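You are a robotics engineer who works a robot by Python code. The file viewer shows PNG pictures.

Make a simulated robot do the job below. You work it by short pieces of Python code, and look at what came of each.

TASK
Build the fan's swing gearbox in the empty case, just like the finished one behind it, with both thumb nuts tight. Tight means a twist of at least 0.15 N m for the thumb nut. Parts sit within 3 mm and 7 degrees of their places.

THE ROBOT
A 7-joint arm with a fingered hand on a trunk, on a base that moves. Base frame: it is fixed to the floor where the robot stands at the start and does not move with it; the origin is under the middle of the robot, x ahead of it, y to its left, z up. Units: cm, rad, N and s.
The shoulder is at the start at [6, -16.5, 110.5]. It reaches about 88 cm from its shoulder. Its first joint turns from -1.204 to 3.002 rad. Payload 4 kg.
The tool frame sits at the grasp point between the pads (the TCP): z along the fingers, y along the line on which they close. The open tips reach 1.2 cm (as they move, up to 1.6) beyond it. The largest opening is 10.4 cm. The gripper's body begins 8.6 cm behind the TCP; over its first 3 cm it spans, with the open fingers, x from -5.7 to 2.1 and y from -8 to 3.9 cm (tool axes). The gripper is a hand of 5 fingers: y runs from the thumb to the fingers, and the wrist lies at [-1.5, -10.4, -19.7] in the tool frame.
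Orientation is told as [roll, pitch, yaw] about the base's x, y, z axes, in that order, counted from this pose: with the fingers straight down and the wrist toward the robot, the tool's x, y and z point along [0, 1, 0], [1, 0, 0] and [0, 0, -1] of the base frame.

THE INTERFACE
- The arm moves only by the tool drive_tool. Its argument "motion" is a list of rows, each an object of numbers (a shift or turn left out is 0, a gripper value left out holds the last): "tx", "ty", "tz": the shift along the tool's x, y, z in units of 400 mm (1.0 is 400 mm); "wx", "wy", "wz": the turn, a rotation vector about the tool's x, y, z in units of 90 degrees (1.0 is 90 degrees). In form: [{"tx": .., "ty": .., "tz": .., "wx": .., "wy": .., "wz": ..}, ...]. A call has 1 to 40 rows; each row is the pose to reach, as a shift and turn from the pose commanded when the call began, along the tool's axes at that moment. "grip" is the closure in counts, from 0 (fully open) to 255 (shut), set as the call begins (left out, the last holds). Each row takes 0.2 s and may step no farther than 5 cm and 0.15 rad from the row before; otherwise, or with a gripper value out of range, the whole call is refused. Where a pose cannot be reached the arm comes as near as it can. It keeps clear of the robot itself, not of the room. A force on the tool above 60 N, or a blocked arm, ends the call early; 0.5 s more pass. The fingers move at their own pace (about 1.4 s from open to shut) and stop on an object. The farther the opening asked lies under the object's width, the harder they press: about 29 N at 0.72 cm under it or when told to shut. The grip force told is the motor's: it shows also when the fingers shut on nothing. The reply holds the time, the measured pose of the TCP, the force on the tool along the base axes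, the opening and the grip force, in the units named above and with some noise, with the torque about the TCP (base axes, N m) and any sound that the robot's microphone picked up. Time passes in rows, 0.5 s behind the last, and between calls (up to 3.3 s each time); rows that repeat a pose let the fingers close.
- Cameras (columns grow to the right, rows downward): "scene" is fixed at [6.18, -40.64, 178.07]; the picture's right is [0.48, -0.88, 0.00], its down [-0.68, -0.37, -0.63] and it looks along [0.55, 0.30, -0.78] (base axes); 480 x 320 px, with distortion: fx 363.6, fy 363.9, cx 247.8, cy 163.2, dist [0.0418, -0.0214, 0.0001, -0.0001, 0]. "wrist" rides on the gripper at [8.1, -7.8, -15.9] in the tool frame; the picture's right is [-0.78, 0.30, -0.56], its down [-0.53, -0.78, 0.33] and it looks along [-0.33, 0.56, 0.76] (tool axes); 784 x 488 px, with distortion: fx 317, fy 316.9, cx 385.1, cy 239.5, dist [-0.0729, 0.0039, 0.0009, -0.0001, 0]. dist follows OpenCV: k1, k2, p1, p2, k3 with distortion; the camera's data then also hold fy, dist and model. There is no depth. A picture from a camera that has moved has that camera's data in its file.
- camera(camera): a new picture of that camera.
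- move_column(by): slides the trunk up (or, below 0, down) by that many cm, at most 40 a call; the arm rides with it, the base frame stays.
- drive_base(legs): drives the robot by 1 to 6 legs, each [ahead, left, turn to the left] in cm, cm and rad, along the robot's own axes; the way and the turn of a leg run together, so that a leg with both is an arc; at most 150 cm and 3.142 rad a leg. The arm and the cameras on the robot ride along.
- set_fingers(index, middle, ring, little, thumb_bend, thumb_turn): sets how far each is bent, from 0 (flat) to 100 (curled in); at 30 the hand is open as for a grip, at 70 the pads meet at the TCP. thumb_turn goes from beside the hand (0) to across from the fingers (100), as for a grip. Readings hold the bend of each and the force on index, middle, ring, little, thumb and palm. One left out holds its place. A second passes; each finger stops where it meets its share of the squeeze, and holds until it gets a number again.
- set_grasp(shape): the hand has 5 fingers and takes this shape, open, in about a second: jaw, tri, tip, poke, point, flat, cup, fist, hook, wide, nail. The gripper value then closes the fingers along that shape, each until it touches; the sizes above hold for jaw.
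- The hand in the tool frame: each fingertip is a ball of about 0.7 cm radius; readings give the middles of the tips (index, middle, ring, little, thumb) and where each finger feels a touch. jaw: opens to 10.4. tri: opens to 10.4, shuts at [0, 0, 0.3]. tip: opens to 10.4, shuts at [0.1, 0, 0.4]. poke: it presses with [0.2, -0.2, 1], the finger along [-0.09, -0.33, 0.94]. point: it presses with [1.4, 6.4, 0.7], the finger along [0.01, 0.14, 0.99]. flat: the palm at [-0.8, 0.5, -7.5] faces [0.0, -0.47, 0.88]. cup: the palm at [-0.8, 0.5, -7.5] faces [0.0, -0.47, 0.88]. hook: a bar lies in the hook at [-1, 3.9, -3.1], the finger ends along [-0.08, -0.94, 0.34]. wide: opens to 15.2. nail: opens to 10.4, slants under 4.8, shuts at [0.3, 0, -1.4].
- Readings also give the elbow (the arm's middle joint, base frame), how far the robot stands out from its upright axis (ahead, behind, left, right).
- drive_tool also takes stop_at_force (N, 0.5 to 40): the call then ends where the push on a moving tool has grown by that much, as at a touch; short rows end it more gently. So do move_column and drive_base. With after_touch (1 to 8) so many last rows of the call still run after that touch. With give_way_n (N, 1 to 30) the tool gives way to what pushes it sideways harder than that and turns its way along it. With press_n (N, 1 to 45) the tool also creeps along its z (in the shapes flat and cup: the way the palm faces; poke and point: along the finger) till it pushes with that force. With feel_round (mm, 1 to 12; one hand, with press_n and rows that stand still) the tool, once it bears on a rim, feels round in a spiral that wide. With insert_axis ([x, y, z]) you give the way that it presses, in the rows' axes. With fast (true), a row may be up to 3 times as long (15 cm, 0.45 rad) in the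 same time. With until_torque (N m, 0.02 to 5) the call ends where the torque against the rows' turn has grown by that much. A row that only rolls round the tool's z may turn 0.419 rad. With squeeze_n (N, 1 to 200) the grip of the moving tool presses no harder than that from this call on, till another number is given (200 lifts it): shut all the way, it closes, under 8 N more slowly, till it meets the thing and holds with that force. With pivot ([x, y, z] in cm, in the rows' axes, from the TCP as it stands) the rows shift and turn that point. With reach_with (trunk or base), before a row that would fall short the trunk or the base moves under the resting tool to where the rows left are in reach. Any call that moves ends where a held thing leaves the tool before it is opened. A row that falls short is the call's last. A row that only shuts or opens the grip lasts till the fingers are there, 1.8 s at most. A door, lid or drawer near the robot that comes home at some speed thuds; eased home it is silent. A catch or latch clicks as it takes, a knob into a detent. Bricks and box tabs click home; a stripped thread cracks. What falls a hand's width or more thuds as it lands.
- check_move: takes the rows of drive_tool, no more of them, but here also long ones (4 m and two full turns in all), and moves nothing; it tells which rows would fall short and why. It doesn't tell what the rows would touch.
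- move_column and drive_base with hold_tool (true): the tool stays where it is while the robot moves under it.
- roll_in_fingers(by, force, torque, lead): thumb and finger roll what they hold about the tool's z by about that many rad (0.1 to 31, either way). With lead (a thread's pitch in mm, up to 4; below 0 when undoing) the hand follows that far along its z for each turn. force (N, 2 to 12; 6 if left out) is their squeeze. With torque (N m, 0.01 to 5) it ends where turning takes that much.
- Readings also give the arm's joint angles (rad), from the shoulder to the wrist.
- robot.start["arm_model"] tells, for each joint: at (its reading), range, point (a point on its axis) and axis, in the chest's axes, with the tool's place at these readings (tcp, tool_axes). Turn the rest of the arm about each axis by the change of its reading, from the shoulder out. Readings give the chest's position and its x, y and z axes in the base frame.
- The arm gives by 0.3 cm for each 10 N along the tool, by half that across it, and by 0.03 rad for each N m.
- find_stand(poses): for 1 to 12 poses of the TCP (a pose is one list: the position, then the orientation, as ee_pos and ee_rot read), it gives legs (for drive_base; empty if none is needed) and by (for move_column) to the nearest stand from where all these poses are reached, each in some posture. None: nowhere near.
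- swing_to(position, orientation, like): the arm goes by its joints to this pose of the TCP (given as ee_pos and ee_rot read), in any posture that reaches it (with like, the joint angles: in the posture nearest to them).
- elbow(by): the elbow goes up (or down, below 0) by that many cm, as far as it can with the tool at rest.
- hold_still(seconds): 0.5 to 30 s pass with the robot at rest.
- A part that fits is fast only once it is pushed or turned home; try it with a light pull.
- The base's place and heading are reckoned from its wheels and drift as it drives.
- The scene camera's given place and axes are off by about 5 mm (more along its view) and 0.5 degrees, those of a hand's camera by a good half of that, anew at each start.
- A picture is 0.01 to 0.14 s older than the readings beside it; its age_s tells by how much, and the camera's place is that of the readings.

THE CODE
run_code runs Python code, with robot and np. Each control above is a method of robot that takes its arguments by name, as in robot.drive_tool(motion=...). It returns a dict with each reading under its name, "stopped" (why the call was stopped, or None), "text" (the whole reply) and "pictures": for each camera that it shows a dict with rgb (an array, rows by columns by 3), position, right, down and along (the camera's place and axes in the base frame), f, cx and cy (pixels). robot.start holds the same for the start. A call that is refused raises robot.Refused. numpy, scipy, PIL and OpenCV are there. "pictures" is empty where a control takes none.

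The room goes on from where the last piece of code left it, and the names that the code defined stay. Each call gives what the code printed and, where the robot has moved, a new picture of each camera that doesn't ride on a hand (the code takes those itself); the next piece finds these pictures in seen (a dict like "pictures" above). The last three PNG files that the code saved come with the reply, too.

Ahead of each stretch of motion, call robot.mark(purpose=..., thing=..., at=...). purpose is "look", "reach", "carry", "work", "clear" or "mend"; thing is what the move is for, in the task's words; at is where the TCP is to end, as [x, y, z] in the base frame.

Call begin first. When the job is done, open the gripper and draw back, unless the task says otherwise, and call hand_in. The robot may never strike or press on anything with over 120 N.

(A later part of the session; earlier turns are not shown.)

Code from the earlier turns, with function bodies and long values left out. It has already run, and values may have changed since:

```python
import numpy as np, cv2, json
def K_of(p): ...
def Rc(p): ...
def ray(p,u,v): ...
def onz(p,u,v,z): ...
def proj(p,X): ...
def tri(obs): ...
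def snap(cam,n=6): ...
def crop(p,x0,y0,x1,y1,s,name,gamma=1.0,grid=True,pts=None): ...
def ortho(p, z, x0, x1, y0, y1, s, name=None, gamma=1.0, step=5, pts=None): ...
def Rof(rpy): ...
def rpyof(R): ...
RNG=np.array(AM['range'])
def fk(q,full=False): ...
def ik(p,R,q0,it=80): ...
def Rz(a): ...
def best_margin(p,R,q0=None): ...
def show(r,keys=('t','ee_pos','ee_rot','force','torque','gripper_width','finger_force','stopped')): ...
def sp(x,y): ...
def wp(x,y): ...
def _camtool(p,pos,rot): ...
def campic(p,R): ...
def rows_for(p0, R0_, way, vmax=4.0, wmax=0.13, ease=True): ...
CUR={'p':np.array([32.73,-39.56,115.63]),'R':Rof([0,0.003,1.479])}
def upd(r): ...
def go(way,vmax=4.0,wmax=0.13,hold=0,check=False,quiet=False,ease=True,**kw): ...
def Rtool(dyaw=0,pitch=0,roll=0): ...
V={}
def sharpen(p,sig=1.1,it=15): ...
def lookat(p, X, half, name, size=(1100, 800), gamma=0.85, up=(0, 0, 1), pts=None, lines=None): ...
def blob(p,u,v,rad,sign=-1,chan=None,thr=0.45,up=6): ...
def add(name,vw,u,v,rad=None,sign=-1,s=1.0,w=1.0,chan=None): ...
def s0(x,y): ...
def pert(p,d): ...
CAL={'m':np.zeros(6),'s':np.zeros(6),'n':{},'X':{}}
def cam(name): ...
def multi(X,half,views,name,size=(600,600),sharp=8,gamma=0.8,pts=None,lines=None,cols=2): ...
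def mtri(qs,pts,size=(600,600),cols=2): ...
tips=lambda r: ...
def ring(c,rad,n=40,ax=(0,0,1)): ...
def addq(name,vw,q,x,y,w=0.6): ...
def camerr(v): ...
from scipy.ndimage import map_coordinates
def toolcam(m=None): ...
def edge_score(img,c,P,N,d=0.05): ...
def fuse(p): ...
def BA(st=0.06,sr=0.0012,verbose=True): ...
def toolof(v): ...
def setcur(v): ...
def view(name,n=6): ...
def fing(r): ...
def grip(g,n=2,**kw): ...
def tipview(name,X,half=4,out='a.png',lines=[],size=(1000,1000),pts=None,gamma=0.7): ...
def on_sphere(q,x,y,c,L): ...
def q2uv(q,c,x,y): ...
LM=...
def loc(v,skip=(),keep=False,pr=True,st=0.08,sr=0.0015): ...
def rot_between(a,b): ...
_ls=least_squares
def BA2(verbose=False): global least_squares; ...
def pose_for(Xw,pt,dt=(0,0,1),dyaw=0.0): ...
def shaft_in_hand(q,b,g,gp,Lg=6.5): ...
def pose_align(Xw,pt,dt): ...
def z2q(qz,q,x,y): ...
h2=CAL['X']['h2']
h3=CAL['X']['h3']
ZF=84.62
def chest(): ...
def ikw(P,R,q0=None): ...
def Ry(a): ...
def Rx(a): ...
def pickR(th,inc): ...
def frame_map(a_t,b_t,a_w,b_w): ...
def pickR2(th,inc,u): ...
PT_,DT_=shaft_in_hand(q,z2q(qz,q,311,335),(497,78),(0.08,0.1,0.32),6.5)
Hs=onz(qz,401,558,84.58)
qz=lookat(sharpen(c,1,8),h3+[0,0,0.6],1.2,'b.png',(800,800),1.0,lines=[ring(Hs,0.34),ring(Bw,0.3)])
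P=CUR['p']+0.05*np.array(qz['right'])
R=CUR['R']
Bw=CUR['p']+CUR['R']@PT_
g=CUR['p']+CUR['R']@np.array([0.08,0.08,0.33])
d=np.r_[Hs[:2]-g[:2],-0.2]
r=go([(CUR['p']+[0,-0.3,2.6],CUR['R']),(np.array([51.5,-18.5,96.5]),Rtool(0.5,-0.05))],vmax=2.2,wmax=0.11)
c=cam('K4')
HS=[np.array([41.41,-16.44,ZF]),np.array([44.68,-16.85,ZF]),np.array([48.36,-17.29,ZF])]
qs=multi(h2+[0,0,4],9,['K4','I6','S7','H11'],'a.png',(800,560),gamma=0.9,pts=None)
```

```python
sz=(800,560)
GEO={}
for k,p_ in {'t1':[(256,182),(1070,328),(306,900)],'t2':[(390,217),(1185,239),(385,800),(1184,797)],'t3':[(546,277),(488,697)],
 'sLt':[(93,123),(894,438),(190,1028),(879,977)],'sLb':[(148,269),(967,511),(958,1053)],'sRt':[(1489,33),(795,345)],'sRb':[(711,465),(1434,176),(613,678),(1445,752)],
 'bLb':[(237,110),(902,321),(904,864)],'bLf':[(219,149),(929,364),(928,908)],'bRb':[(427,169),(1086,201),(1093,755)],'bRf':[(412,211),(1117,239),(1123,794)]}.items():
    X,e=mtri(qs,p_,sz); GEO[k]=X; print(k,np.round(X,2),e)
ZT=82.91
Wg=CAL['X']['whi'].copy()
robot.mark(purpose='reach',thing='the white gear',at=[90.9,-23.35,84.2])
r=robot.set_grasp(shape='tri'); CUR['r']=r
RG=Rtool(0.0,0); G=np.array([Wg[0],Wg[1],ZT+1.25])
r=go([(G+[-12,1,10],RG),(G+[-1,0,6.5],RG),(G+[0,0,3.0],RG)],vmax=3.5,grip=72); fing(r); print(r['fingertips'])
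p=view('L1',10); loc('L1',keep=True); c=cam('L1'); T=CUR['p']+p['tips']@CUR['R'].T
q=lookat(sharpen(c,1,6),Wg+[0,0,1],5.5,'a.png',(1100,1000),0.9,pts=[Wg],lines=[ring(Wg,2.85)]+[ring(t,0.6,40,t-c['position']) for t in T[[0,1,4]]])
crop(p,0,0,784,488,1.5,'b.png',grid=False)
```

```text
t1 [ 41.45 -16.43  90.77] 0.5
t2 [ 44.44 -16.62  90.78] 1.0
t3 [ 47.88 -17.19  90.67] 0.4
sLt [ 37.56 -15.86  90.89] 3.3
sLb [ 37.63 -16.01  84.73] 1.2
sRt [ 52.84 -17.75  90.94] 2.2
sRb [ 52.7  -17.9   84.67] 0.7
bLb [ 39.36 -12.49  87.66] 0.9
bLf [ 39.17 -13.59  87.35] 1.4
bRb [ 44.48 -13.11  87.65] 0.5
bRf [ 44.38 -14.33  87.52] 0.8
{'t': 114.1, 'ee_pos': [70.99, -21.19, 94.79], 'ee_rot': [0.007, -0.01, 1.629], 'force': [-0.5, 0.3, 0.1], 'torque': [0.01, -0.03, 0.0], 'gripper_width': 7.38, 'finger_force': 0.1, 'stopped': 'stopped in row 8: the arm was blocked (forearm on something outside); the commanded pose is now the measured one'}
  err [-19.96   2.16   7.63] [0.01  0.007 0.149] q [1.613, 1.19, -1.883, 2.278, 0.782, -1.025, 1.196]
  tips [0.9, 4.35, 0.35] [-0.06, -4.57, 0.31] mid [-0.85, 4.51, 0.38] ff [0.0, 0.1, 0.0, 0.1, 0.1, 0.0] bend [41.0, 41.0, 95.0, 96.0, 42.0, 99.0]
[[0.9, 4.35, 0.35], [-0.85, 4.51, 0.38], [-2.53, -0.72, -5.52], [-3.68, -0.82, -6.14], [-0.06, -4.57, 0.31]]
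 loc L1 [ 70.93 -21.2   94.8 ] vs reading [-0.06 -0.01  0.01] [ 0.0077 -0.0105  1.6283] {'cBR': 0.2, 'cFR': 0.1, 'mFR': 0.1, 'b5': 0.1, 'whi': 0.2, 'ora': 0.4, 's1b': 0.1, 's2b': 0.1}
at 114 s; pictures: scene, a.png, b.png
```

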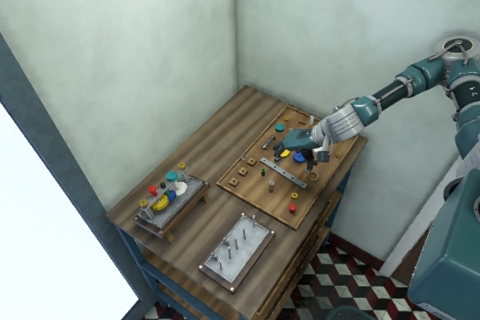

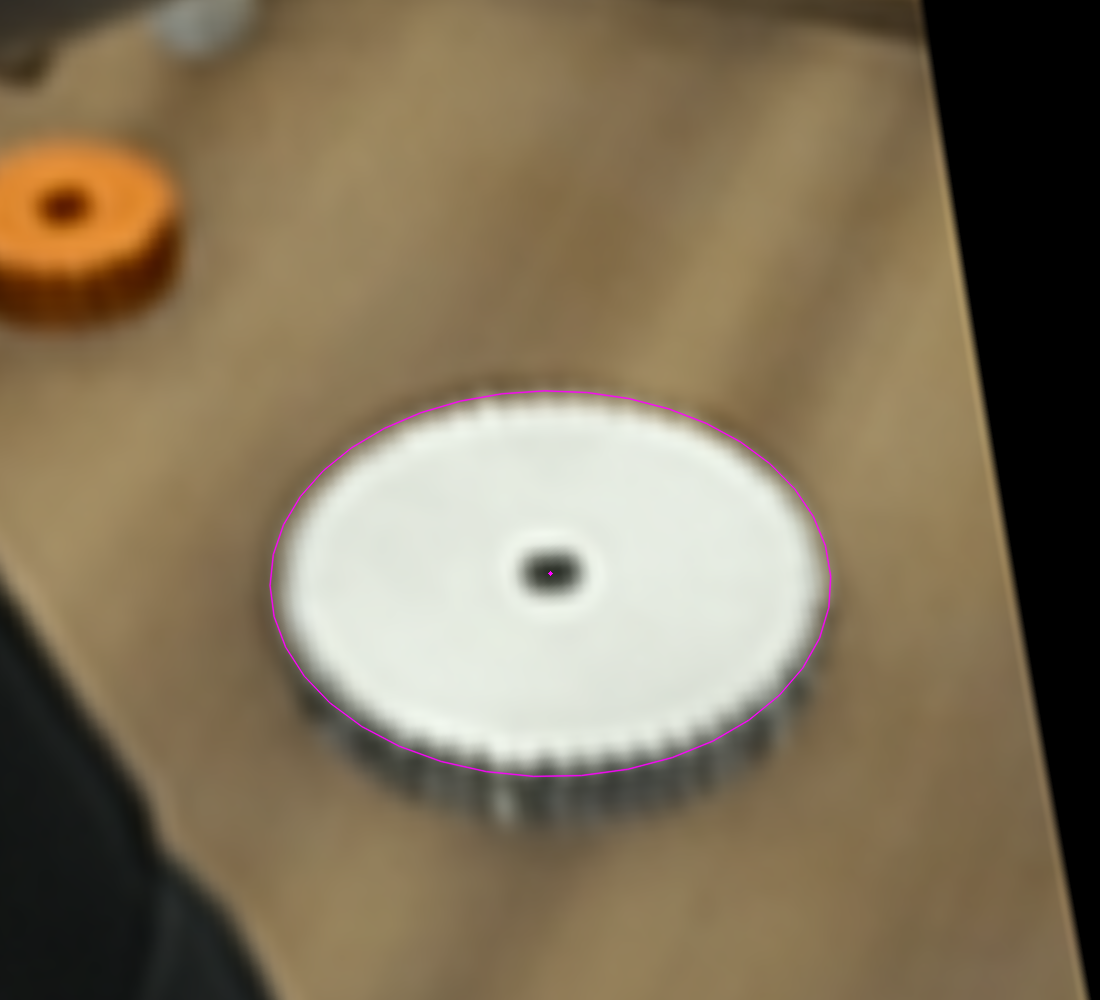

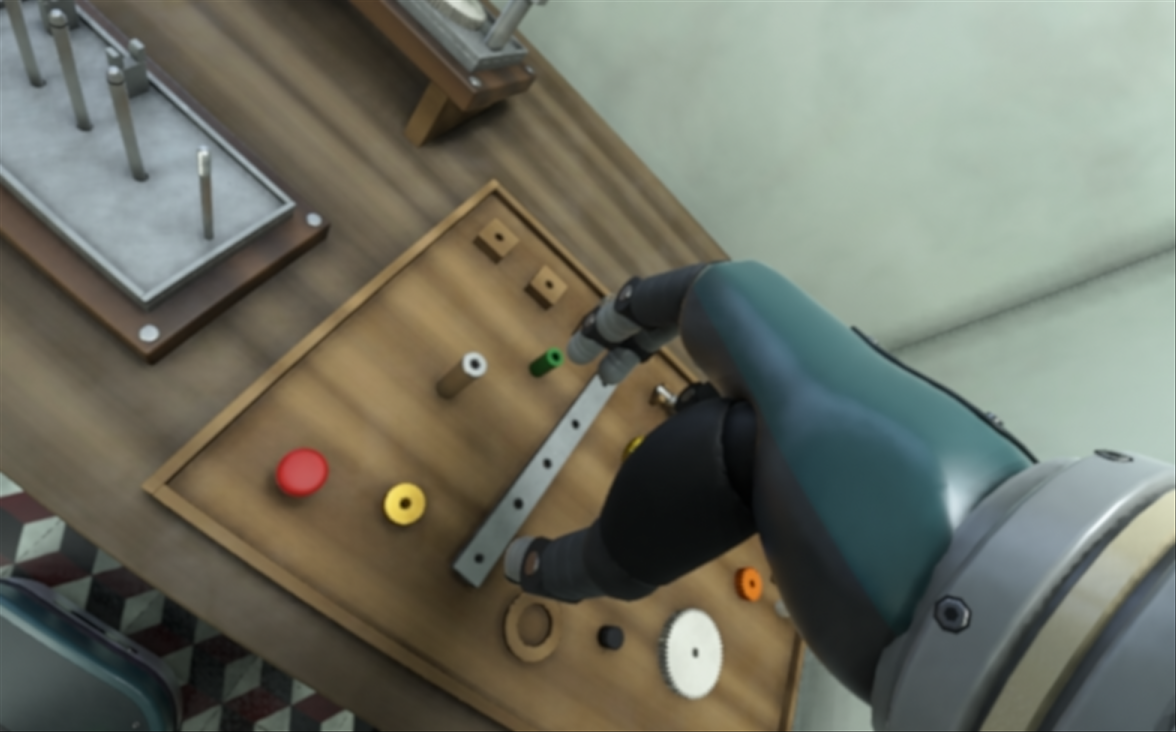

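```python
print(r['text'])
cp,cR=chest()
def armpts(q):
    p,R,ax,pt=fk(q,True); return cp+pt@cR.T, ax@cR.T
pt,ax=armpts(np.array(r['joint angles'])); print(np.round(pt,1))
def self_motion(P,R,q0,n=70):
    out=[]
    q0,e=ik(cR.T@(np.array(P)-cp),cR.T@R,q0,150)
    if e>2e-3: return out
    for sg in(1,-1):
        q=q0.copy(); nprev=None
        for k in range(n):
            pc,Rc_,ax,pt=fk(q,True); J=np.vstack([np.cross(ax,pc-pt).T/30,ax.T]); nn=np.linalg.svd(J)[2][-1]
            nn=nn*sg*np.sign(nn[np.abs(nn).argmax()]) if nprev is None else nn*np.sign(nn@nprev)
            nprev=nn; q,e=ik(cR.T@(np.array(P)-cp),cR.T@R,q+0.1*nn,6)
            if e>2e-3 or np.min(np.minimum(q-RNG[:,0],RNG[:,1]-q))<0.03: break
            out.append((sg*(k+1),q.copy()))
    return sorted(out+[(0,q0)],key=lambda t:t[0])
for name,P,dy in(('now',CUR['p'],0.15),('white',(90.9,-23.4,84.2),0),('white',(90.9,-23.4,84.2),-0.6),('nutA',(99,-7,84),0)):
    print(name,dy)
    for k,qq in self_motion(P,Rtool(dy),np.array(r['joint angles']))[::4]:
        print('  ',k,np.round(armpts(qq)[0][3],1),np.round(qq,2))
```

```text
t: 114.1
ee_pos: [70.99, -21.19, 94.79]
ee_rot: [0.007, -0.01, 1.629]
force: [-0.5, 0.3, 0.1]
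torque: [0.01, -0.03, 0.0]
gripper_width: 7.38
finger_force: 0.1
shape: tri
bend: [41.0, 41.0, 95.0, 96.0, 42.0, 99.0]
finger forces: [0.0, 0.1, 0.0, 0.1, 0.1, 0.0]
fingertips: [[0.9, 4.35, 0.35], [-0.85, 4.51, 0.38], [-2.53, -0.72, -5.52], [-3.68, -0.82, -6.14], [-0.06, -4.57, 0.31]]
joint angles: [1.613, 1.19, -1.883, 2.278, 0.782, -1.025, 1.196]
elbow: [98.39, -50.06, 121.85]
joints allow a turn about the tool's z of: [1.92, -3.84]
the forearm leant on something, up to 21 N
trunk travel left (down, up): [-71.3, 19.7]
robot x, y, heading: [49.45, -66.47, 1.48]
stands out: [54.2, 24.0, 24.0, 54.6]
chest position: [49.49, -65.92, 121.88]
chest axes: [[0.0929, 0.9957, -0.0026], [-0.9957, 0.0929, 0.0019], [0.0021, 0.0024, 1.0]]
stops so far: 1
stopped in row 8: the arm was blocked (forearm on something outside); the commanded pose is now the measured one
[[ 59.5 -61.  121.8]
 [ 66.4 -61.7 121.8]
 [ 76.2 -58.8 122. ]
 [ 98.5 -50.2 121.8]
 [ 91.1 -43.2 119.2]
 [ 73.1 -31.9 114.6]
 [ 72.9 -28.6 110.2]]
now 0.15
   -9 [ 96.  -47.2 130.6] [ 2.13  1.   -2.5   2.26  0.75 -0.81  1.46]
   -5 [ 97.6 -48.6 126.2] [ 1.92  1.11 -2.24  2.26  0.79 -0.92  1.31]
   -1 [ 98.3 -49.6 122.6] [ 1.68  1.17 -1.96  2.26  0.8  -1.01  1.21]
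   3 [ 98.5 -50.4 119.5] [ 1.42  1.19 -1.67  2.26  0.8  -1.08  1.12]
   7 [ 98.4 -51.1 116.4] [ 1.17  1.19 -1.38  2.26  0.79 -1.16  1.05]
   11 [ 97.9 -51.8 113.2] [ 0.92  1.16 -1.09  2.26  0.78 -1.23  0.96]
   15 [ 96.7 -52.5 109.2] [ 0.68  1.08 -0.81  2.26  0.75 -1.32  0.86]
   19 [ 94.4 -53.2 104.3] [ 0.48  0.95 -0.55  2.26  0.71 -1.44  0.73]
   23 [ 90.2 -53.6  98.8] [ 0.34  0.76 -0.33  2.26  0.63 -1.58  0.55]
   27 [ 84.3 -53.5  94. ] [ 0.27  0.53 -0.16  2.26  0.51 -1.71  0.35]
   31 [ 77.3 -52.7  90.8] [ 0.25  0.3  -0.03  2.26  0.37 -1.82  0.12]
   35 [ 69.9 -51.4  89.5] [ 0.26  0.07  0.1   2.26  0.2  -1.89 -0.13]
   39 [ 62.8 -49.7  90.2] [ 0.29 -0.15  0.22  2.26  0.02 -1.92 -0.37]
   43 [ 56.2 -47.7  92.5] [ 0.36 -0.36  0.36  2.26 -0.15 -1.9  -0.62]
white 0
   -6 [100.4 -58.9 121.9] [ 1.86  1.44 -2.47  1.91  0.72 -0.5   1.02]
   -2 [100.4 -59.7 120.8] [ 1.6   1.47 -2.18  1.91  0.75 -0.53  0.95]
   2 [100.4 -60.2 120. ] [ 1.33  1.48 -1.89  1.91  0.77 -0.55  0.91]
   6 [100.4 -60.6 119.3] [ 1.06  1.49 -1.6   1.91  0.78 -0.56  0.88]
   10 [100.3 -61.  118.7] [ 0.79  1.48 -1.31  1.91  0.79 -0.58  0.84]
   14 [100.3 -61.4 117.9] [ 0.51  1.47 -1.02  1.91  0.8  -0.6   0.81]
   18 [100.1 -62.  116.8] [ 0.25  1.45 -0.72  1.91  0.81 -0.63  0.76]
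   22 [ 99.8 -62.9 114.9] [ 0.    1.39 -0.43  1.91  0.83 -0.68  0.68]
   26 [ 98.5 -64.5 110.7] [-0.16  1.25 -0.16  1.91  0.84 -0.8   0.53]
   30 [ 95.5 -65.7 104.5] [-0.19  1.04  0.04  1.91  0.82 -0.97  0.33]
   34 [ 90.8 -65.5  98.3] [-0.15  0.8   0.19  1.91  0.76 -1.15  0.13]
   38 [ 85.  -63.5  93.4] [-0.07  0.57  0.32  1.91  0.66 -1.31 -0.08]
   42 [ 78.9 -60.   90.2] [ 0.03  0.34  0.46  1.91  0.53 -1.46 -0.29]
   46 [ 73.  -55.5  89. ] [ 0.15  0.14  0.61  1.91  0.39 -1.57 -0.51]
   50 [ 67.9 -50.4  89.7] [ 0.3  -0.03  0.78  1.91  0.22 -1.64 -0.74]
   54 [ 63.9 -45.3  92.1] [ 0.46 -0.17  0.96  1.91  0.06 -1.67 -0.97]
   58 [ 61.1 -40.4  95.8] [ 0.65 -0.27  1.16  1.91 -0.11 -1.66 -1.19]
   62 [ 59.6 -36.  100.4] [ 0.85 -0.33  1.37  1.91 -0.26 -1.62 -1.4 ]
   66 [ 59.5 -32.4 105.8] [ 1.06 -0.35  1.6   1.91 -0.4  -1.56 -1.6 ]
   70 [ 60.6 -29.7 111.7] [ 1.27 -0.32  1.82  1.91 -0.53 -1.46 -1.79]
white -0.6
   -7 [ 99.6 -53.8 123.1] [ 1.84  1.28 -2.49  2.    0.54 -0.96  1.83]
   -3 [ 99.9 -55.5 120.8] [ 1.6   1.34 -2.19  1.99  0.54 -1.    1.74]
   1 [100.  -56.5 119.2] [ 1.34  1.37 -1.9   1.99  0.53 -1.04  1.67]
   5 [100.  -57.4 117.7] [ 1.08  1.38 -1.6   1.99  0.53 -1.06  1.62]
   9 [ 99.9 -58.2 116.3] [ 0.81  1.37 -1.31  2.    0.52 -1.09  1.57]
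   13 [ 99.6 -59.1 114.6] [ 0.55  1.35 -1.01  2.    0.51 -1.12  1.51]
   17 [ 99.1 -60.1 112.3] [ 0.31  1.3  -0.72  2.    0.5  -1.16  1.43]
   21 [ 97.9 -61.5 108.8] [ 0.09  1.2  -0.43  2.    0.47 -1.22  1.3 ]
   25 [ 95.1 -63.  103.5] [-0.03  1.02 -0.18  2.    0.41 -1.31  1.11]
   29 [ 90.4 -63.5  97.7] [-0.06  0.79  0.01  2.    0.31 -1.39  0.88]
   33 [ 84.4 -62.5  92.9] [-0.04  0.55  0.16  2.    0.2  -1.46  0.64]
   37 [ 77.7 -60.1  89.7] [ 0.02  0.32  0.31  2.    0.08 -1.49  0.38]
   41 [ 71.  -56.5  88.5] [ 0.11  0.09  0.46  2.   -0.05 -1.5   0.13]
   45 [ 64.8 -52.1  89.2] [ 0.23 -0.11  0.62  2.   -0.18 -1.47 -0.12]
   49 [ 59.8 -47.3  91.7] [ 0.38 -0.28  0.81  2.   -0.29 -1.41 -0.35]
nutA 0
   -8 [ 94.7 -42.7 123. ] [ 1.7   0.92 -2.5   1.12  2.17 -0.25 -0.1 ]
   -4 [ 95.7 -44.2 121.1] [ 1.61  0.98 -2.29  1.12  1.9  -0.33  0.04]
   0 [ 96.4 -45.7 118.8] [ 1.46  1.03 -2.01  1.12  1.69 -0.42  0.1 ]
   4 [ 96.6 -46.9 116.3] [ 1.28  1.06 -1.7   1.12  1.54 -0.52  0.11]
   8 [ 96.5 -47.9 113.7] [ 1.1   1.06 -1.39  1.12  1.4  -0.62  0.09]
   12 [ 95.9 -48.6 110.9] [ 0.92  1.03 -1.07  1.12  1.28 -0.72  0.05]
   16 [ 94.8 -49.  107.8] [ 0.76  0.96 -0.76  1.12  1.14 -0.82 -0.  ]
   20 [ 92.8 -48.9 104.5] [ 0.64  0.86 -0.46  1.12  0.99 -0.94 -0.09]
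   24 [ 89.9 -48.  101.3] [ 0.58  0.72 -0.17  1.12  0.82 -1.06 -0.2 ]
   28 [ 86.3 -46.3  98.8] [ 0.57  0.57  0.09  1.12  0.63 -1.17 -0.34]
   32 [ 82.3 -43.8  97.5] [ 0.61  0.41  0.34  1.12  0.42 -1.25 -0.49]
   36 [ 78.4 -40.9  97.7] [ 0.68  0.27  0.58  1.12  0.21 -1.3  -0.66]
   40 [ 75.1 -37.7  99.2] [ 0.79  0.15  0.82  1.12 -0.   -1.32 -0.83]
   44 [ 72.5 -34.7 101.9] [ 0.91  0.05  1.07  1.12 -0.21 -1.3  -1.  ]
   48 [ 71.  -32.1 105.5] [ 1.06 -0.    1.32  1.12 -0.42 -1.25 -1.16]
   52 [ 70.7 -30.1 109.8] [ 1.21 -0.02  1.58  1.12 -0.62 -1.17 -1.31]
   56 [ 71.5 -28.8 114.3] [ 1.36  0.    1.84  1.12 -0.81 -1.06 -1.45]
   60 [ 73.4 -28.5 118.7] [ 1.51  0.06  2.1   1.12 -1.   -0.93 -1.57]
   64 [ 76.3 -29.1 122.6] [ 1.64  0.16  2.35  1.12 -1.19 -0.78 -1.68]
at 114 s; pictures: none, as the robot has not moved
```

```python
robot.mark(purpose='mend',thing='a stand clear of the wall',at=[63,-20.5,95])
r=robot.drive_base(legs=[[0,8,0]]); show(r); print(r['robot x, y, heading'],r['elbow'])
REG={'t':np.zeros(3),'a':0.0,'c':np.array([60,-15,0.])}
def regP(p): return Rz(REG['a'])@(np.array(p,float)-REG['c'])+REG['c']+REG['t']
def regR(R): return Rz(REG['a'])@R
def upd(r):
    CUR['p']=regP(r['ee_pos']); CUR['R']=regR(Rof(r['ee_rot'])); CUR['r']=r; return r
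def view(name,n=6):
    p=snap('wrist',n); r=CUR['r']; p['tcp']=regP(r['ee_pos']); p['Rt']=regR(Rof(r['ee_rot'])); p['tips']=np.array(r['fingertips'])
    p['position']=regP(p['position'])
    for k in('right','down','along'): p[k]=Rz(REG['a'])@p[k]
    fuse(p); V[name]=p; CAL['n'].pop(name,None); setcur(name); return p
def chest():
    r=CUR['r']; return regP(r['chest position']),regR(np.array(r['chest axes']).T)
upd(r); p=view('M0',10)
c=cam('M0'); crop(p,0,0,784,488,1.5,'a.png',grid=False,pts=proj(c,[CAL['X'][n] for n in LM]))
```

```text
{'t': 115.6, 'ee_pos': [62.98, -20.45, 94.78], 'ee_rot': [0.006, -0.01, 1.63], 'force': [0.6, -0.1, 0.5], 'torque': [0.03, 0.01, 0.02], 'gripper_width': 7.38, 'finger_force': 0.0, 'stopped': None}
[41.55, -65.16, 1.477] [90.11, -49.48, 121.73]
at 116 s; pictures: scene, a.png
```

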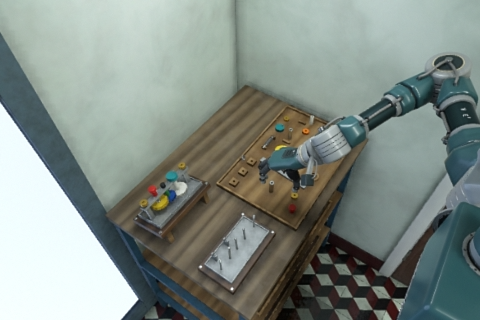

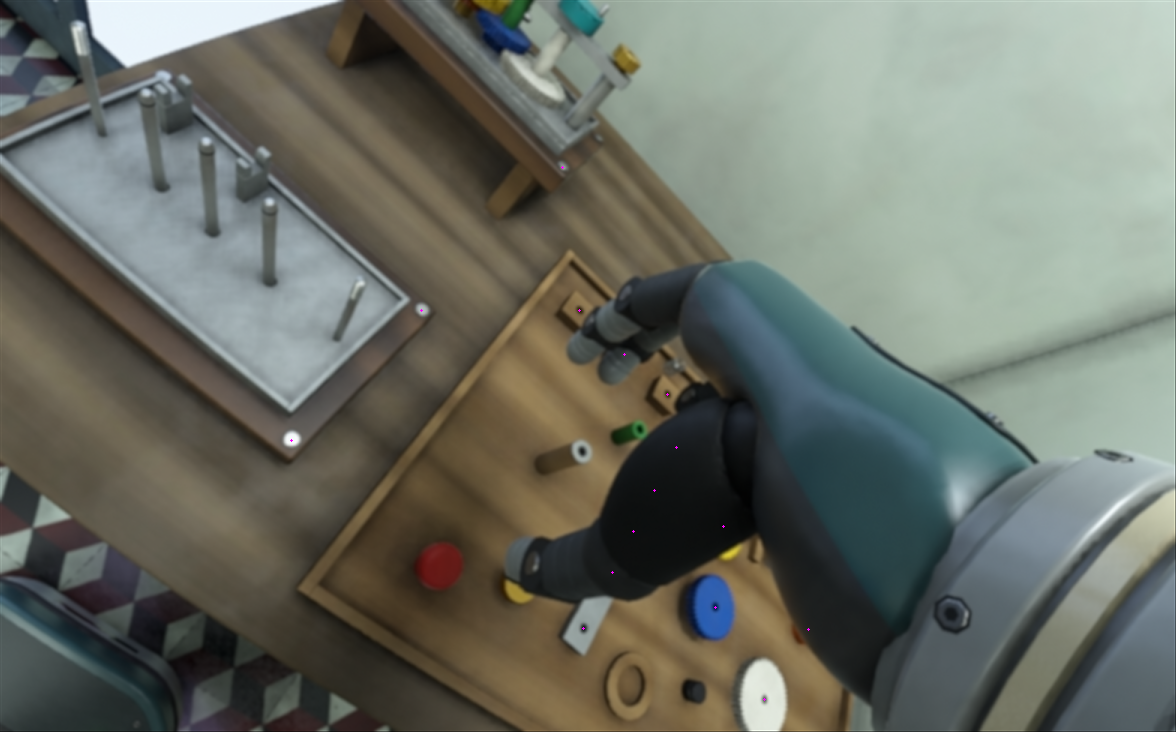

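```python
loc('M0',st=0.3,sr=0.005)
def show(r,keys=('t','ee_pos','force','torque','gripper_width','finger_force','elbow','stopped')):
    print({k:r.get(k) for k in keys}); 
    for l in r['text'].split('\n'):
        if any(w in l for w in('sound','heard','leant','click','thud','left the','crack','slid')): print('  !!',l)
robot.mark(purpose='reach',thing='the white gear',at=[90.9,-23.35,84.2])
way=[(G+[-12,1,10],RG),(G+[-1,0,6.5],RG),(G+[0,0,3.0],RG)]
go(way,vmax=3.5,check=True)
r=go(way,vmax=3.2); fing(r)
p=view('L2',10); loc('L2'); c=cam('L2'); T=CUR['p']+p['tips']@CUR['R'].T
q=lookat(sharpen(c,1,6),Wg+[0,0,1],5.5,'a.png',(1100,1000),0.9,pts=[Wg],lines=[ring(Wg,2.8)]+[ring(t,0.6,40,t-c['position']) for t in T[[0,1,4]]])
crop(p,0,0,784,488,1.5,'b.png',grid=False)
```

```text
loc M0 [ 62.94 -20.49  94.76] vs reading [-0.04 -0.04 -0.02] [ 0.0063 -0.0099  1.6299] {'cBR': 0.1, 'cFR': 0.1, 'mFR': 0.0, 'b5': 0.1, 'blu': 0.1, 'whi': 0.0}
11 every row is in reach
fingertips at the last pose, as now bent (base frame): [[90.6, -18.9, 86.8], [92.4, -19.0, 86.8], [93.5, -24.3, 92.7], [94.7, -24.5, 93.4], [90.6, -27.9, 86.9]]
{'t': 118.3, 'ee_pos': [91.13, -23.47, 87.0], 'force': [0.5, 0.4, -0.4], 'torque': [-0.02, -0.01, 0.01], 'gripper_width': 7.38, 'finger_force': 0.0, 'elbow': [92.3, -63.02, 120.95], 'stopped': None}
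  err [ 0.18 -0.12 -0.16] [ 0.005  0.002 -0.004] q [1.433, 1.592, -1.887, 1.772, 1.218, -0.499, 0.387]
  tips [0.9, 4.35, 0.35] [-0.06, -4.57, 0.31] mid [-0.85, 4.51, 0.38] ff [0.0, 0.0, 0.0, 0.0, 0.0, 0.1] bend [41.0, 41.0, 95.0, 96.0, 42.0, 99.0]
 loc L2 [ 91.02 -23.52  87.14] vs reading [-0.11 -0.05  0.14] [ 0.0018 -0.005   1.4785] {'b1': 0.1, 'b2': 0.0, 'b3': 0.2, 'b4': 0.2, 'b5': 0.2, 'yel': 0.3, 'blu': 0.1, 's3b': 0.3}
at 118 s; pictures: scene, a.png, b.png
```

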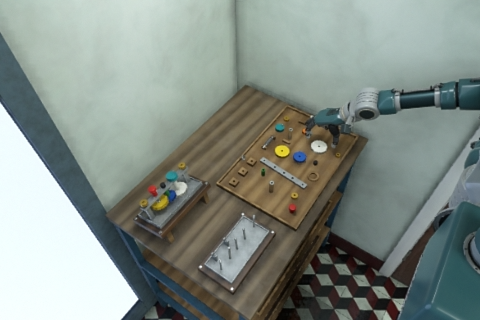

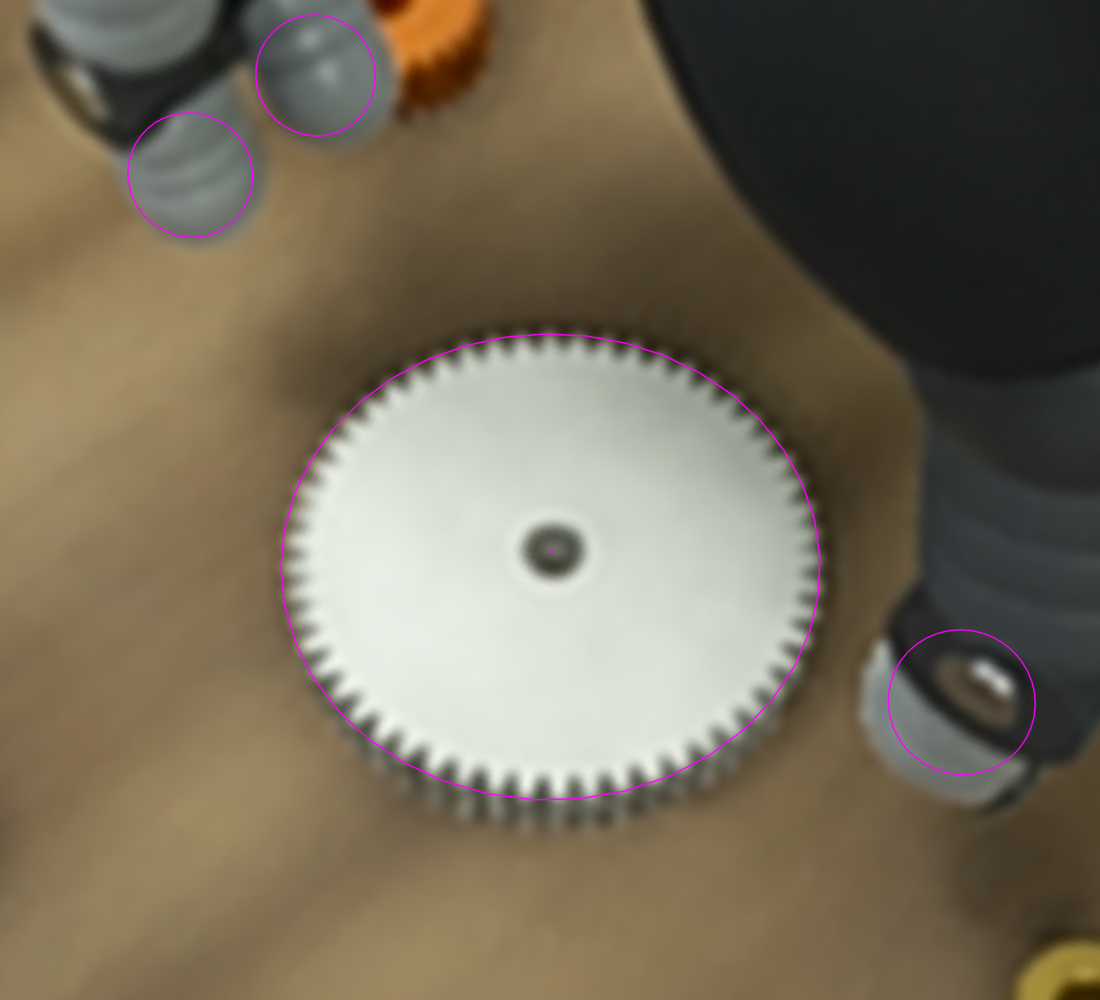

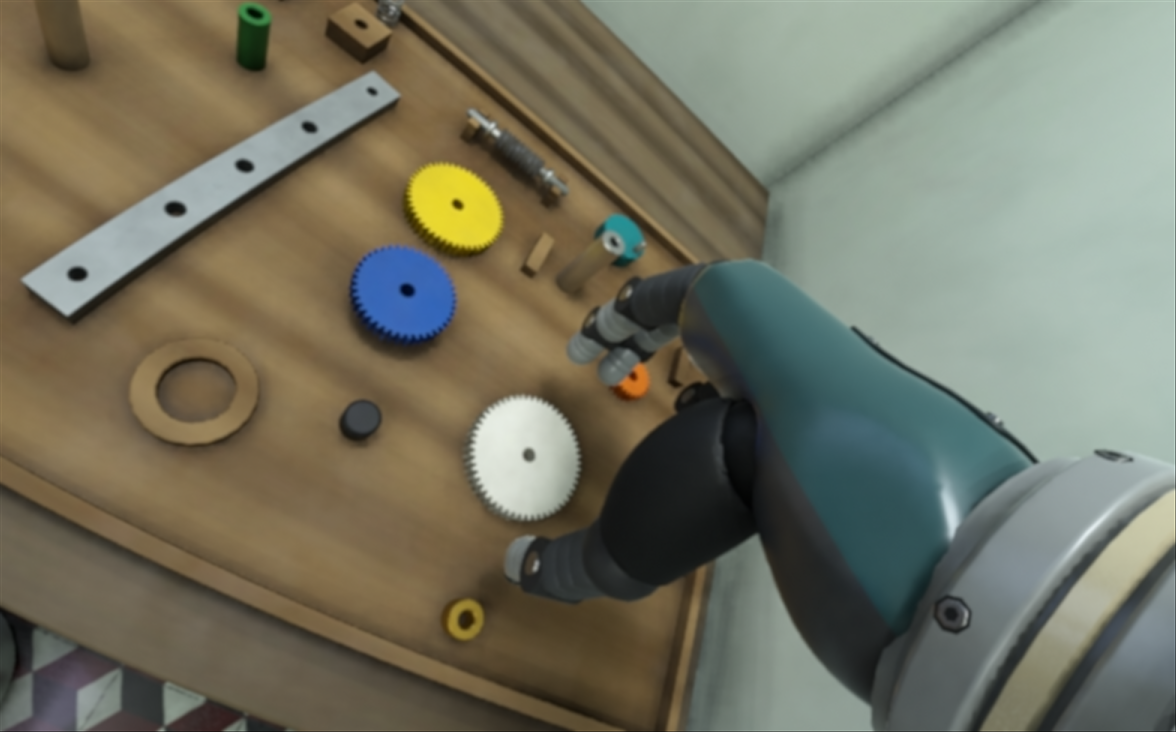

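```python
def fit_circle(vs,X0,r0,chan=None,arc=None,fixz=False,dr=0.25,ax=(0,0,1),pr=True,sign=None,n=72):
    # fit a horizontal circle (centre, radius) to colour edges in several views
    X=np.array(X0,float); r=r0; th=np.linspace(0,2*np.pi,n,endpoint=False)
    ax=np.array(ax,float); e1=np.cross([0,1,0],ax); e1/=np.linalg.norm(e1); e2=np.cross(ax,e1)
    N=np.outer(np.cos(th),e1)+np.outer(np.sin(th),e2); z0=X[2]
    for it in range(4):
        obs=[]; ss=np.linspace(-dr,dr,41) if it<2 else np.linspace(-dr/2,dr/2,41)
        for v in vs:
            c=cam(v); im=np.asarray(V[v]['rgb'],np.float32); g=im@np.array(chan if chan is not None else (1/3,1/3,1/3),np.float32)
            P=X+N[:,None,:]*(r+ss[None,:,None]); uv=proj(c,P.reshape(-1,3))
            I=map_coordinates(g,[uv[:,1],uv[:,0]],order=3,mode='nearest').reshape(n,-1); D=np.gradient(I,axis=1)
            D=np.abs(D) if sign is None else D*sign
            k=D.argmax(1); ok=(k>1)&(k<39)&(D.max(1)>0.35*np.median(D.max(1)))
            if arc is not None:
                to=(c['position']-X); to=to-ax*(to@ax); to/=np.linalg.norm(to); ok&=arc(N@to)
            obs.append((c,X+N[ok]*(r+ss[k[ok]])[:,None]))
        def res(x):
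            out=[]
            for c,P in obs:
                o=c['position']; d=P-o; t=((x[:3]-o)@ax)/(d@ax); Q=o+d*t[:,None]; out.append(np.linalg.norm(Q-x[:3],axis=1)-x[3])
            return np.r_[np.concatenate(out)/0.03,(x[2]-z0)/(0.002 if fixz else 0.5)]
        s=_ls(res,np.r_[X,r],loss='cauchy'); X=s.x[:3]; r=s.x[3]
    if pr: print('  circle',np.round(X,2),'r %.2f'%r,'med res %.3f'%(np.median(np.abs(s.fun))*0.03))
    return X,r
loc('L2',keep=True); loc('M0',keep=True)
PARTS={}
def two(name,pts,z=None):
    o=[(cam(v),x/1.5,y/1.5) if v!='S' else (cam('S'),*s0(x,y)) for v,x,y in pts]
    X,e=tri(o) if len(o)>1 else (onz(*o[0],z),[0]); PARTS[name]=X; print(name,np.round(X,2),np.round(np.abs(e).max(),1))
two('bush',[('L2',465,620),('S',927,414)])
two('black',[('L2',361,418),('L1',612,635),('M0',696,691)])
two('green',[('L2',254,13),('L1',557,357),('M0',639,429)])
two('spA',[('L1',474,365),('M0',582,452),('C',312,577)])
two('spB',[('L2',612,243),('C',689,617),('D',825,720),('G1',850,718)])
two('red',[('L1',303,471),('M0',441,565),('A',575,652)])
two('nutB',[('L1',405,503),('A',620,643),('H1',736,697)])
two('ora',[('L1',752,584),('C',701,692),('L2',633,377)])
two('wsl',[('C',772,704),('S',747,147)])
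two('nutA',[('C',722,580),('S',567,158),('B',804,688)])
two('teal',[('L2',620,238),('S',520,222),('B',778,684)])
fit_circle(['L2','L1'],Wg,2.7,sign=-1); fit_circle(['L2','M0'],CAL['X']['blu'],2.1,chan=(-1,0,1),arc=lambda c:c<0.3); fit_circle(['L2','G1'],CAL['X']['yel'],2.5,chan=(0.5,0.5,-1),arc=lambda c:c<0.3)
qs=multi([84.5,-7,84.2],4.5,['L2','G1','D','B'],'a.png',(750,500),gamma=0.8)
```

```text
loc L2 [ 91.02 -23.52  87.14] vs reading [-0.11 -0.05  0.14] [ 0.0018 -0.005   1.4785] {'b1': 0.1, 'b2': 0.0, 'b3': 0.2, 'b4': 0.2, 'b5': 0.2, 'yel': 0.3, 'blu': 0.1, 's3b': 0.3}
 loc M0 [ 62.94 -20.49  94.76] vs reading [-0.04 -0.04 -0.02] [ 0.0066 -0.0098  1.63  ] {'cBR': 0.1, 'cFR': 0.1, 'mFR': 0.1, 'b5': 0.1, 'blu': 0.1, 'whi': 0.0}
bush [ 90.32 -30.32  83.82] 0.8
black [ 83.89 -24.79  83.57] 0.7
green [ 71.94 -11.52  85.45] 0.9
spA [ 67.35 -16.52  87.23] 0.7
spB [ 90.53 -12.75  87.29] 0.9
red [ 63.42 -25.14  85.19] 0.1
nutB [ 68.57 -23.83  83.73] 0.8
ora [ 95.89 -16.6   83.56] 0.4
wsl [100.93 -16.68  86.14] 0.5
nutA [98.72 -7.85 83.45] 0.5
teal [92.86 -7.8  83.79] 1.1
  circle [ 90.98 -23.36  83.67] r 2.75 med res 0.030
  circle [ 83.13 -19.41  84.5 ] r 2.13 med res 0.013
  circle [ 83.28 -13.06  83.75] r 2.47 med res 0.012
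at 118 s; pictures: a.png
```

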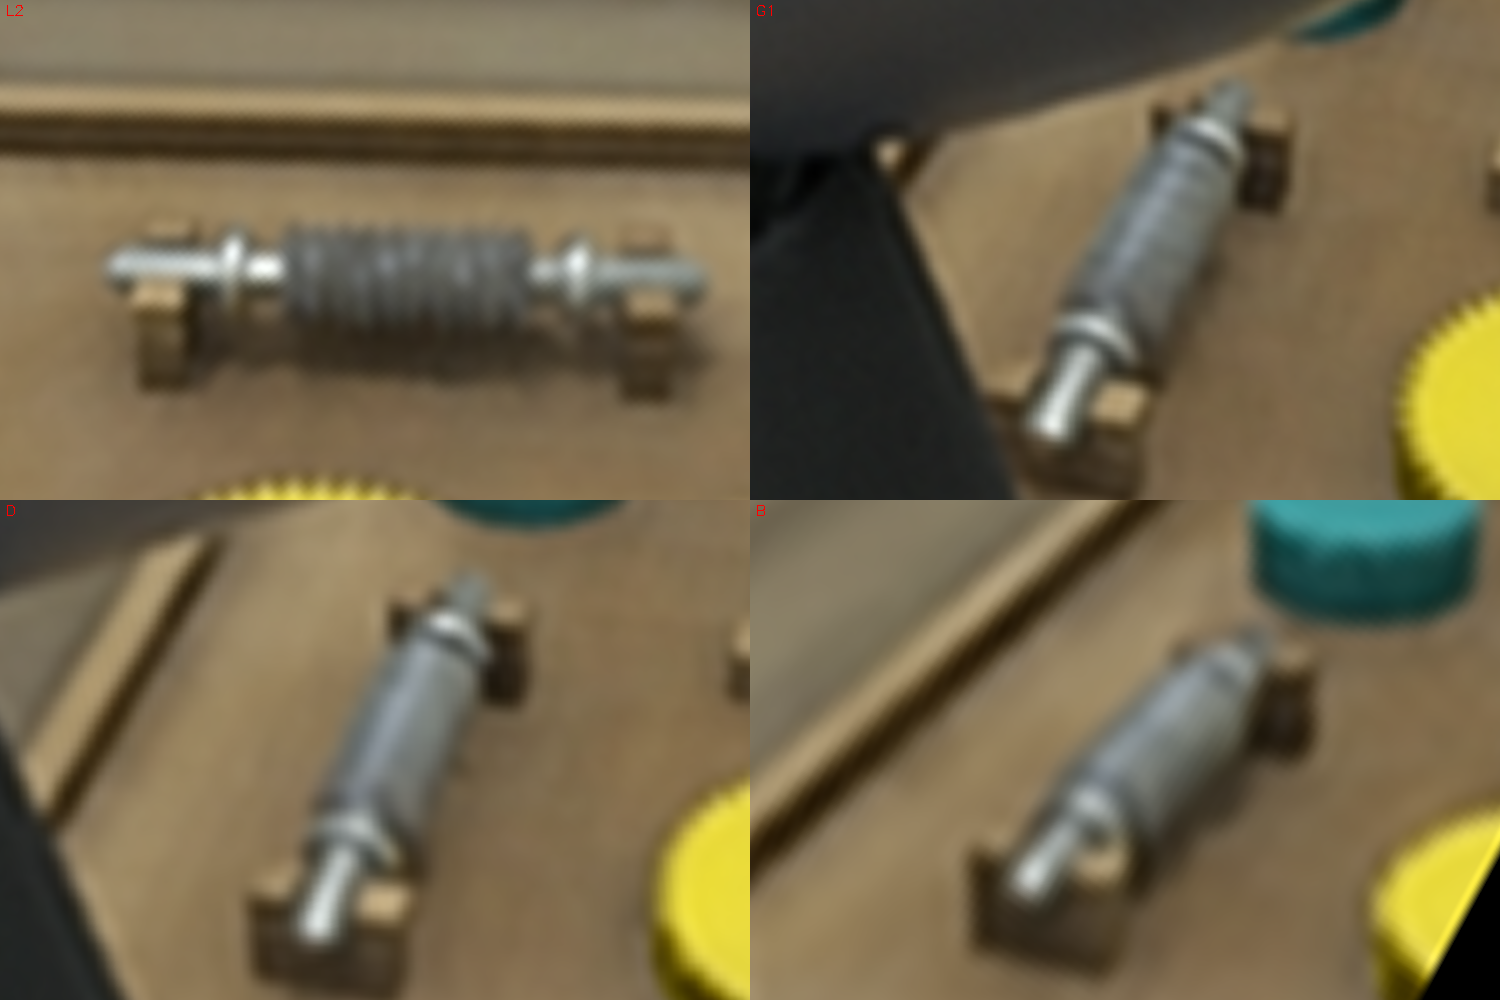

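```python
setcur('L2'); LM.pop('whi')
Wg=np.array([90.98,-23.36,83.7]); RG=Rtool(-0.3,0.0)
G=np.array([Wg[0],Wg[1],ZT+1.25])-RG@np.array([0,0.08,0])
r=go([(G+[0,0,0.55],RG)],vmax=1.2,wmax=0.12,grip=88,quiet=True); fing(r)
r=go([(G+[0,0,-0.25],RG)],vmax=0.15,ease=False,stop_at_force=2.0); fing(r); print(r.get('touch'),r['fingertips'])
p=view('L3',6); loc('L3'); c=cam('L3'); T=CUR['p']+p['tips']@CUR['R'].T; print(T[[0,1,4]])
q=lookat(sharpen(c,1,6),Wg+[0,0,0.5],5.5,'a.png',(1100,900),0.9,pts=[Wg],lines=[ring(Wg,2.8)])
```

```text
tips [0.92, 4.25, 0.42] [-0.07, -4.28, 0.31] mid [-0.87, 4.23, 0.46] ff [0.1, 0.0, 0.0, 0.1, 0.1, 0.0] bend [44.0, 43.0, 95.0, 96.0, 44.0, 99.0]
{'t': 121.1, 'ee_pos': [90.97, -23.44, 83.98], 'force': [-0.5, -0.7, 1.3], 'torque': [0.05, -0.04, -0.01], 'gripper_width': 6.8, 'finger_force': 0.1, 'elbow': [92.41, -61.16, 120.44], 'stopped': None}
  err [ 0.02 -0.01  0.07] [-0.001 -0.001  0.004] q [1.361, 1.524, -1.909, 1.808, 0.745, -0.602, 1.098]
  tips [0.92, 4.25, 0.42] [-0.07, -4.28, 0.31] mid [-0.86, 4.11, 0.38] ff [0.0, 0.6, 0.0, 0.1, 0.0, 0.1] bend [44.0, 44.0, 95.0, 96.0, 44.0, 99.0]
[None, [-1.32, 4.13, 1.17], None, None, None] [[0.92, 4.25, 0.42], [-0.86, 4.11, 0.38], [-2.53, -0.72, -5.52], [-3.57, -0.78, -6.24], [-0.07, -4.28, 0.31]]
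 loc L3 [ 90.83 -23.46  84.01] vs reading [-0.14 -0.02  0.03] [-0.0007  0.001   1.185 ] {'b1': 0.0, 'b2': 0.1, 'b3': 0.4, 'b4': 0.1, 'yel': 0.2, 'blu': 0.1}
[[ 91.57752609 -19.17595721  83.58954756]
 [ 93.17397097 -19.97548641  83.63098172]
 [ 89.28460057 -27.45130134  83.70901338]]
at 121 s; pictures: scene, a.png
```

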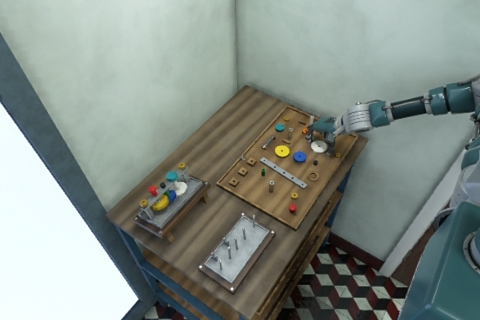

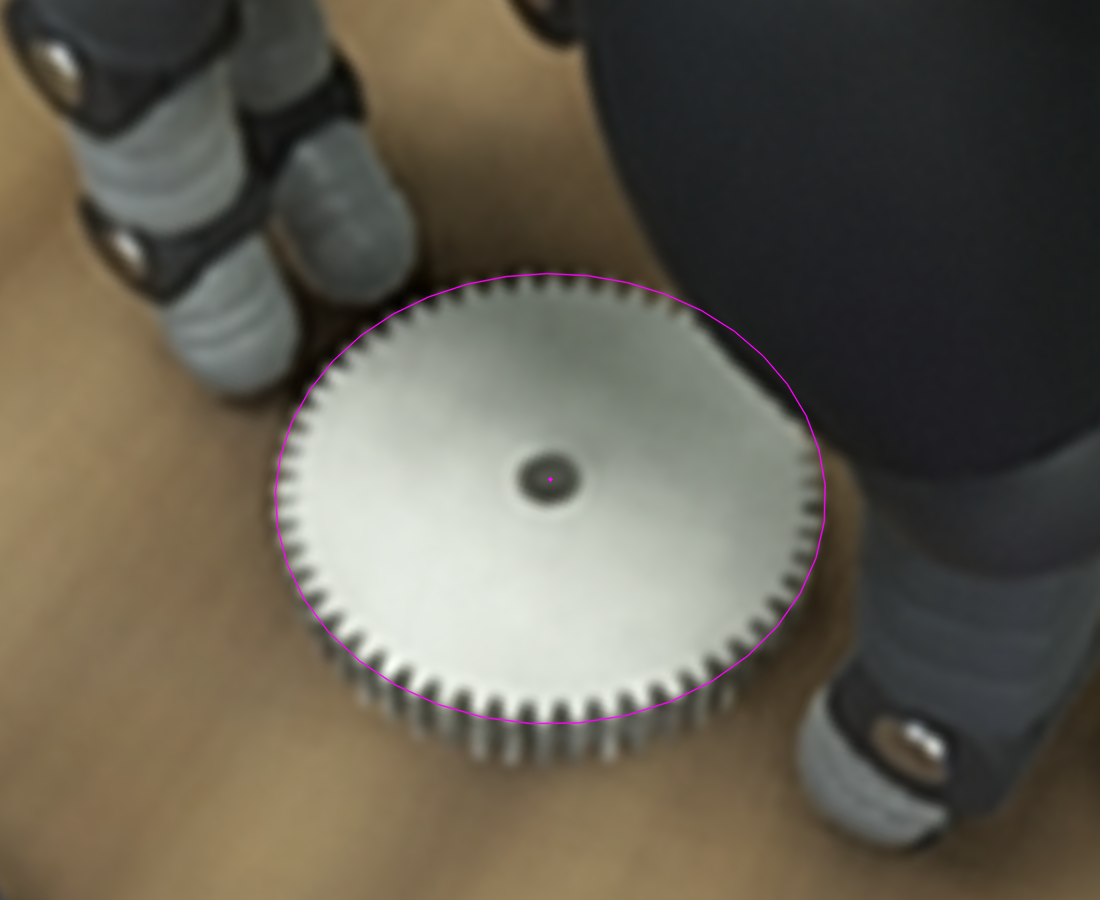

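```python
r=go([(CUR['p']+[0.08,0.0,0.03],CUR['R'])],hold=3,grip=255,squeeze_n=7.5); fing(r); print(r.get('touch'))
robot.mark(purpose='carry',thing='the white gear',at=[48.3,-17.3,88.3])
r=go([(CUR['p']+[0,0,1.5],CUR['R'])],vmax=0.8); fing(r); print(r.get('touch'),r['fingertips'])
p=view('L4',6); loc('L4'); c=cam('L4')
q=lookat(sharpen(c,1,6),Wg+[0,0,1.5],5.5,'a.png',(1100,900),0.9,pts=[Wg+[0,0,1.5]],lines=[ring(Wg+[0,0,1.5],2.8)])
```

```text
{'t': 123.2, 'ee_pos': [91.03, -23.44, 84.0], 'force': [-0.5, -0.8, 0.2], 'torque': [0.0, 0.03, 0.0], 'gripper_width': 4.45, 'finger_force': 7.5, 'elbow': [92.41, -61.16, 120.44], 'stopped': None}
  err [ 0.12  0.02 -0.04] [-0.003  0.001 -0.01 ] q [1.36, 1.525, -1.908, 1.808, 0.745, -0.607, 1.103]
  tips [0.95, 2.86, 0.39] [0.03, -3.25, 0.31] mid [-0.89, 3.03, 0.36] ff [3.4, 3.4, 0.1, 0.0, 6.6, 0.0] bend [53.0, 53.0, 100.0, 100.0, 53.0, 100.0]
[[0.57, 2.39, 0.43], [-0.96, 2.35, 0.39], None, None, [0.01, -2.64, 0.42]]
{'t': 124.1, 'ee_pos': [90.88, -23.47, 85.55], 'force': [0.1, 0.2, -0.7], 'torque': [0.0, 0.02, 0.01], 'gripper_width': 4.44, 'finger_force': 7.9, 'elbow': [92.59, -61.69, 120.7], 'stopped': None}
  err [-0.15 -0.03  0.05] [-0.001 -0.002  0.   ] q [1.379, 1.545, -1.883, 1.831, 0.789, -0.641, 1.056]
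  tips [0.95, 2.86, 0.39] [0.03, -3.25, 0.31] mid [-0.97, 2.89, 0.38] ff [3.4, 3.3, 0.0, 0.0, 6.5, 0.0] bend [53.0, 53.0, 100.0, 100.0, 53.0, 100.0]
[[0.6, 2.41, 0.38], [-0.89, 2.36, 0.45], None, None, [0.03, -2.59, 0.34]] [[0.95, 2.86, 0.39], [-0.97, 2.89, 0.38], [-2.54, -0.42, -6.55], [-3.74, -0.56, -7.12], [0.03, -3.25, 0.31]]
 loc L4 [ 90.83 -23.43  85.52] vs reading [-0.05  0.04 -0.03] [-0.0018  0.0017  1.1778] {'b1': 0.0, 'b2': 0.1, 'b3': 0.4, 'b4': 0.3, 'yel': 0.2, 'blu': 0.0}
at 124 s; pictures: scene, a.png
```

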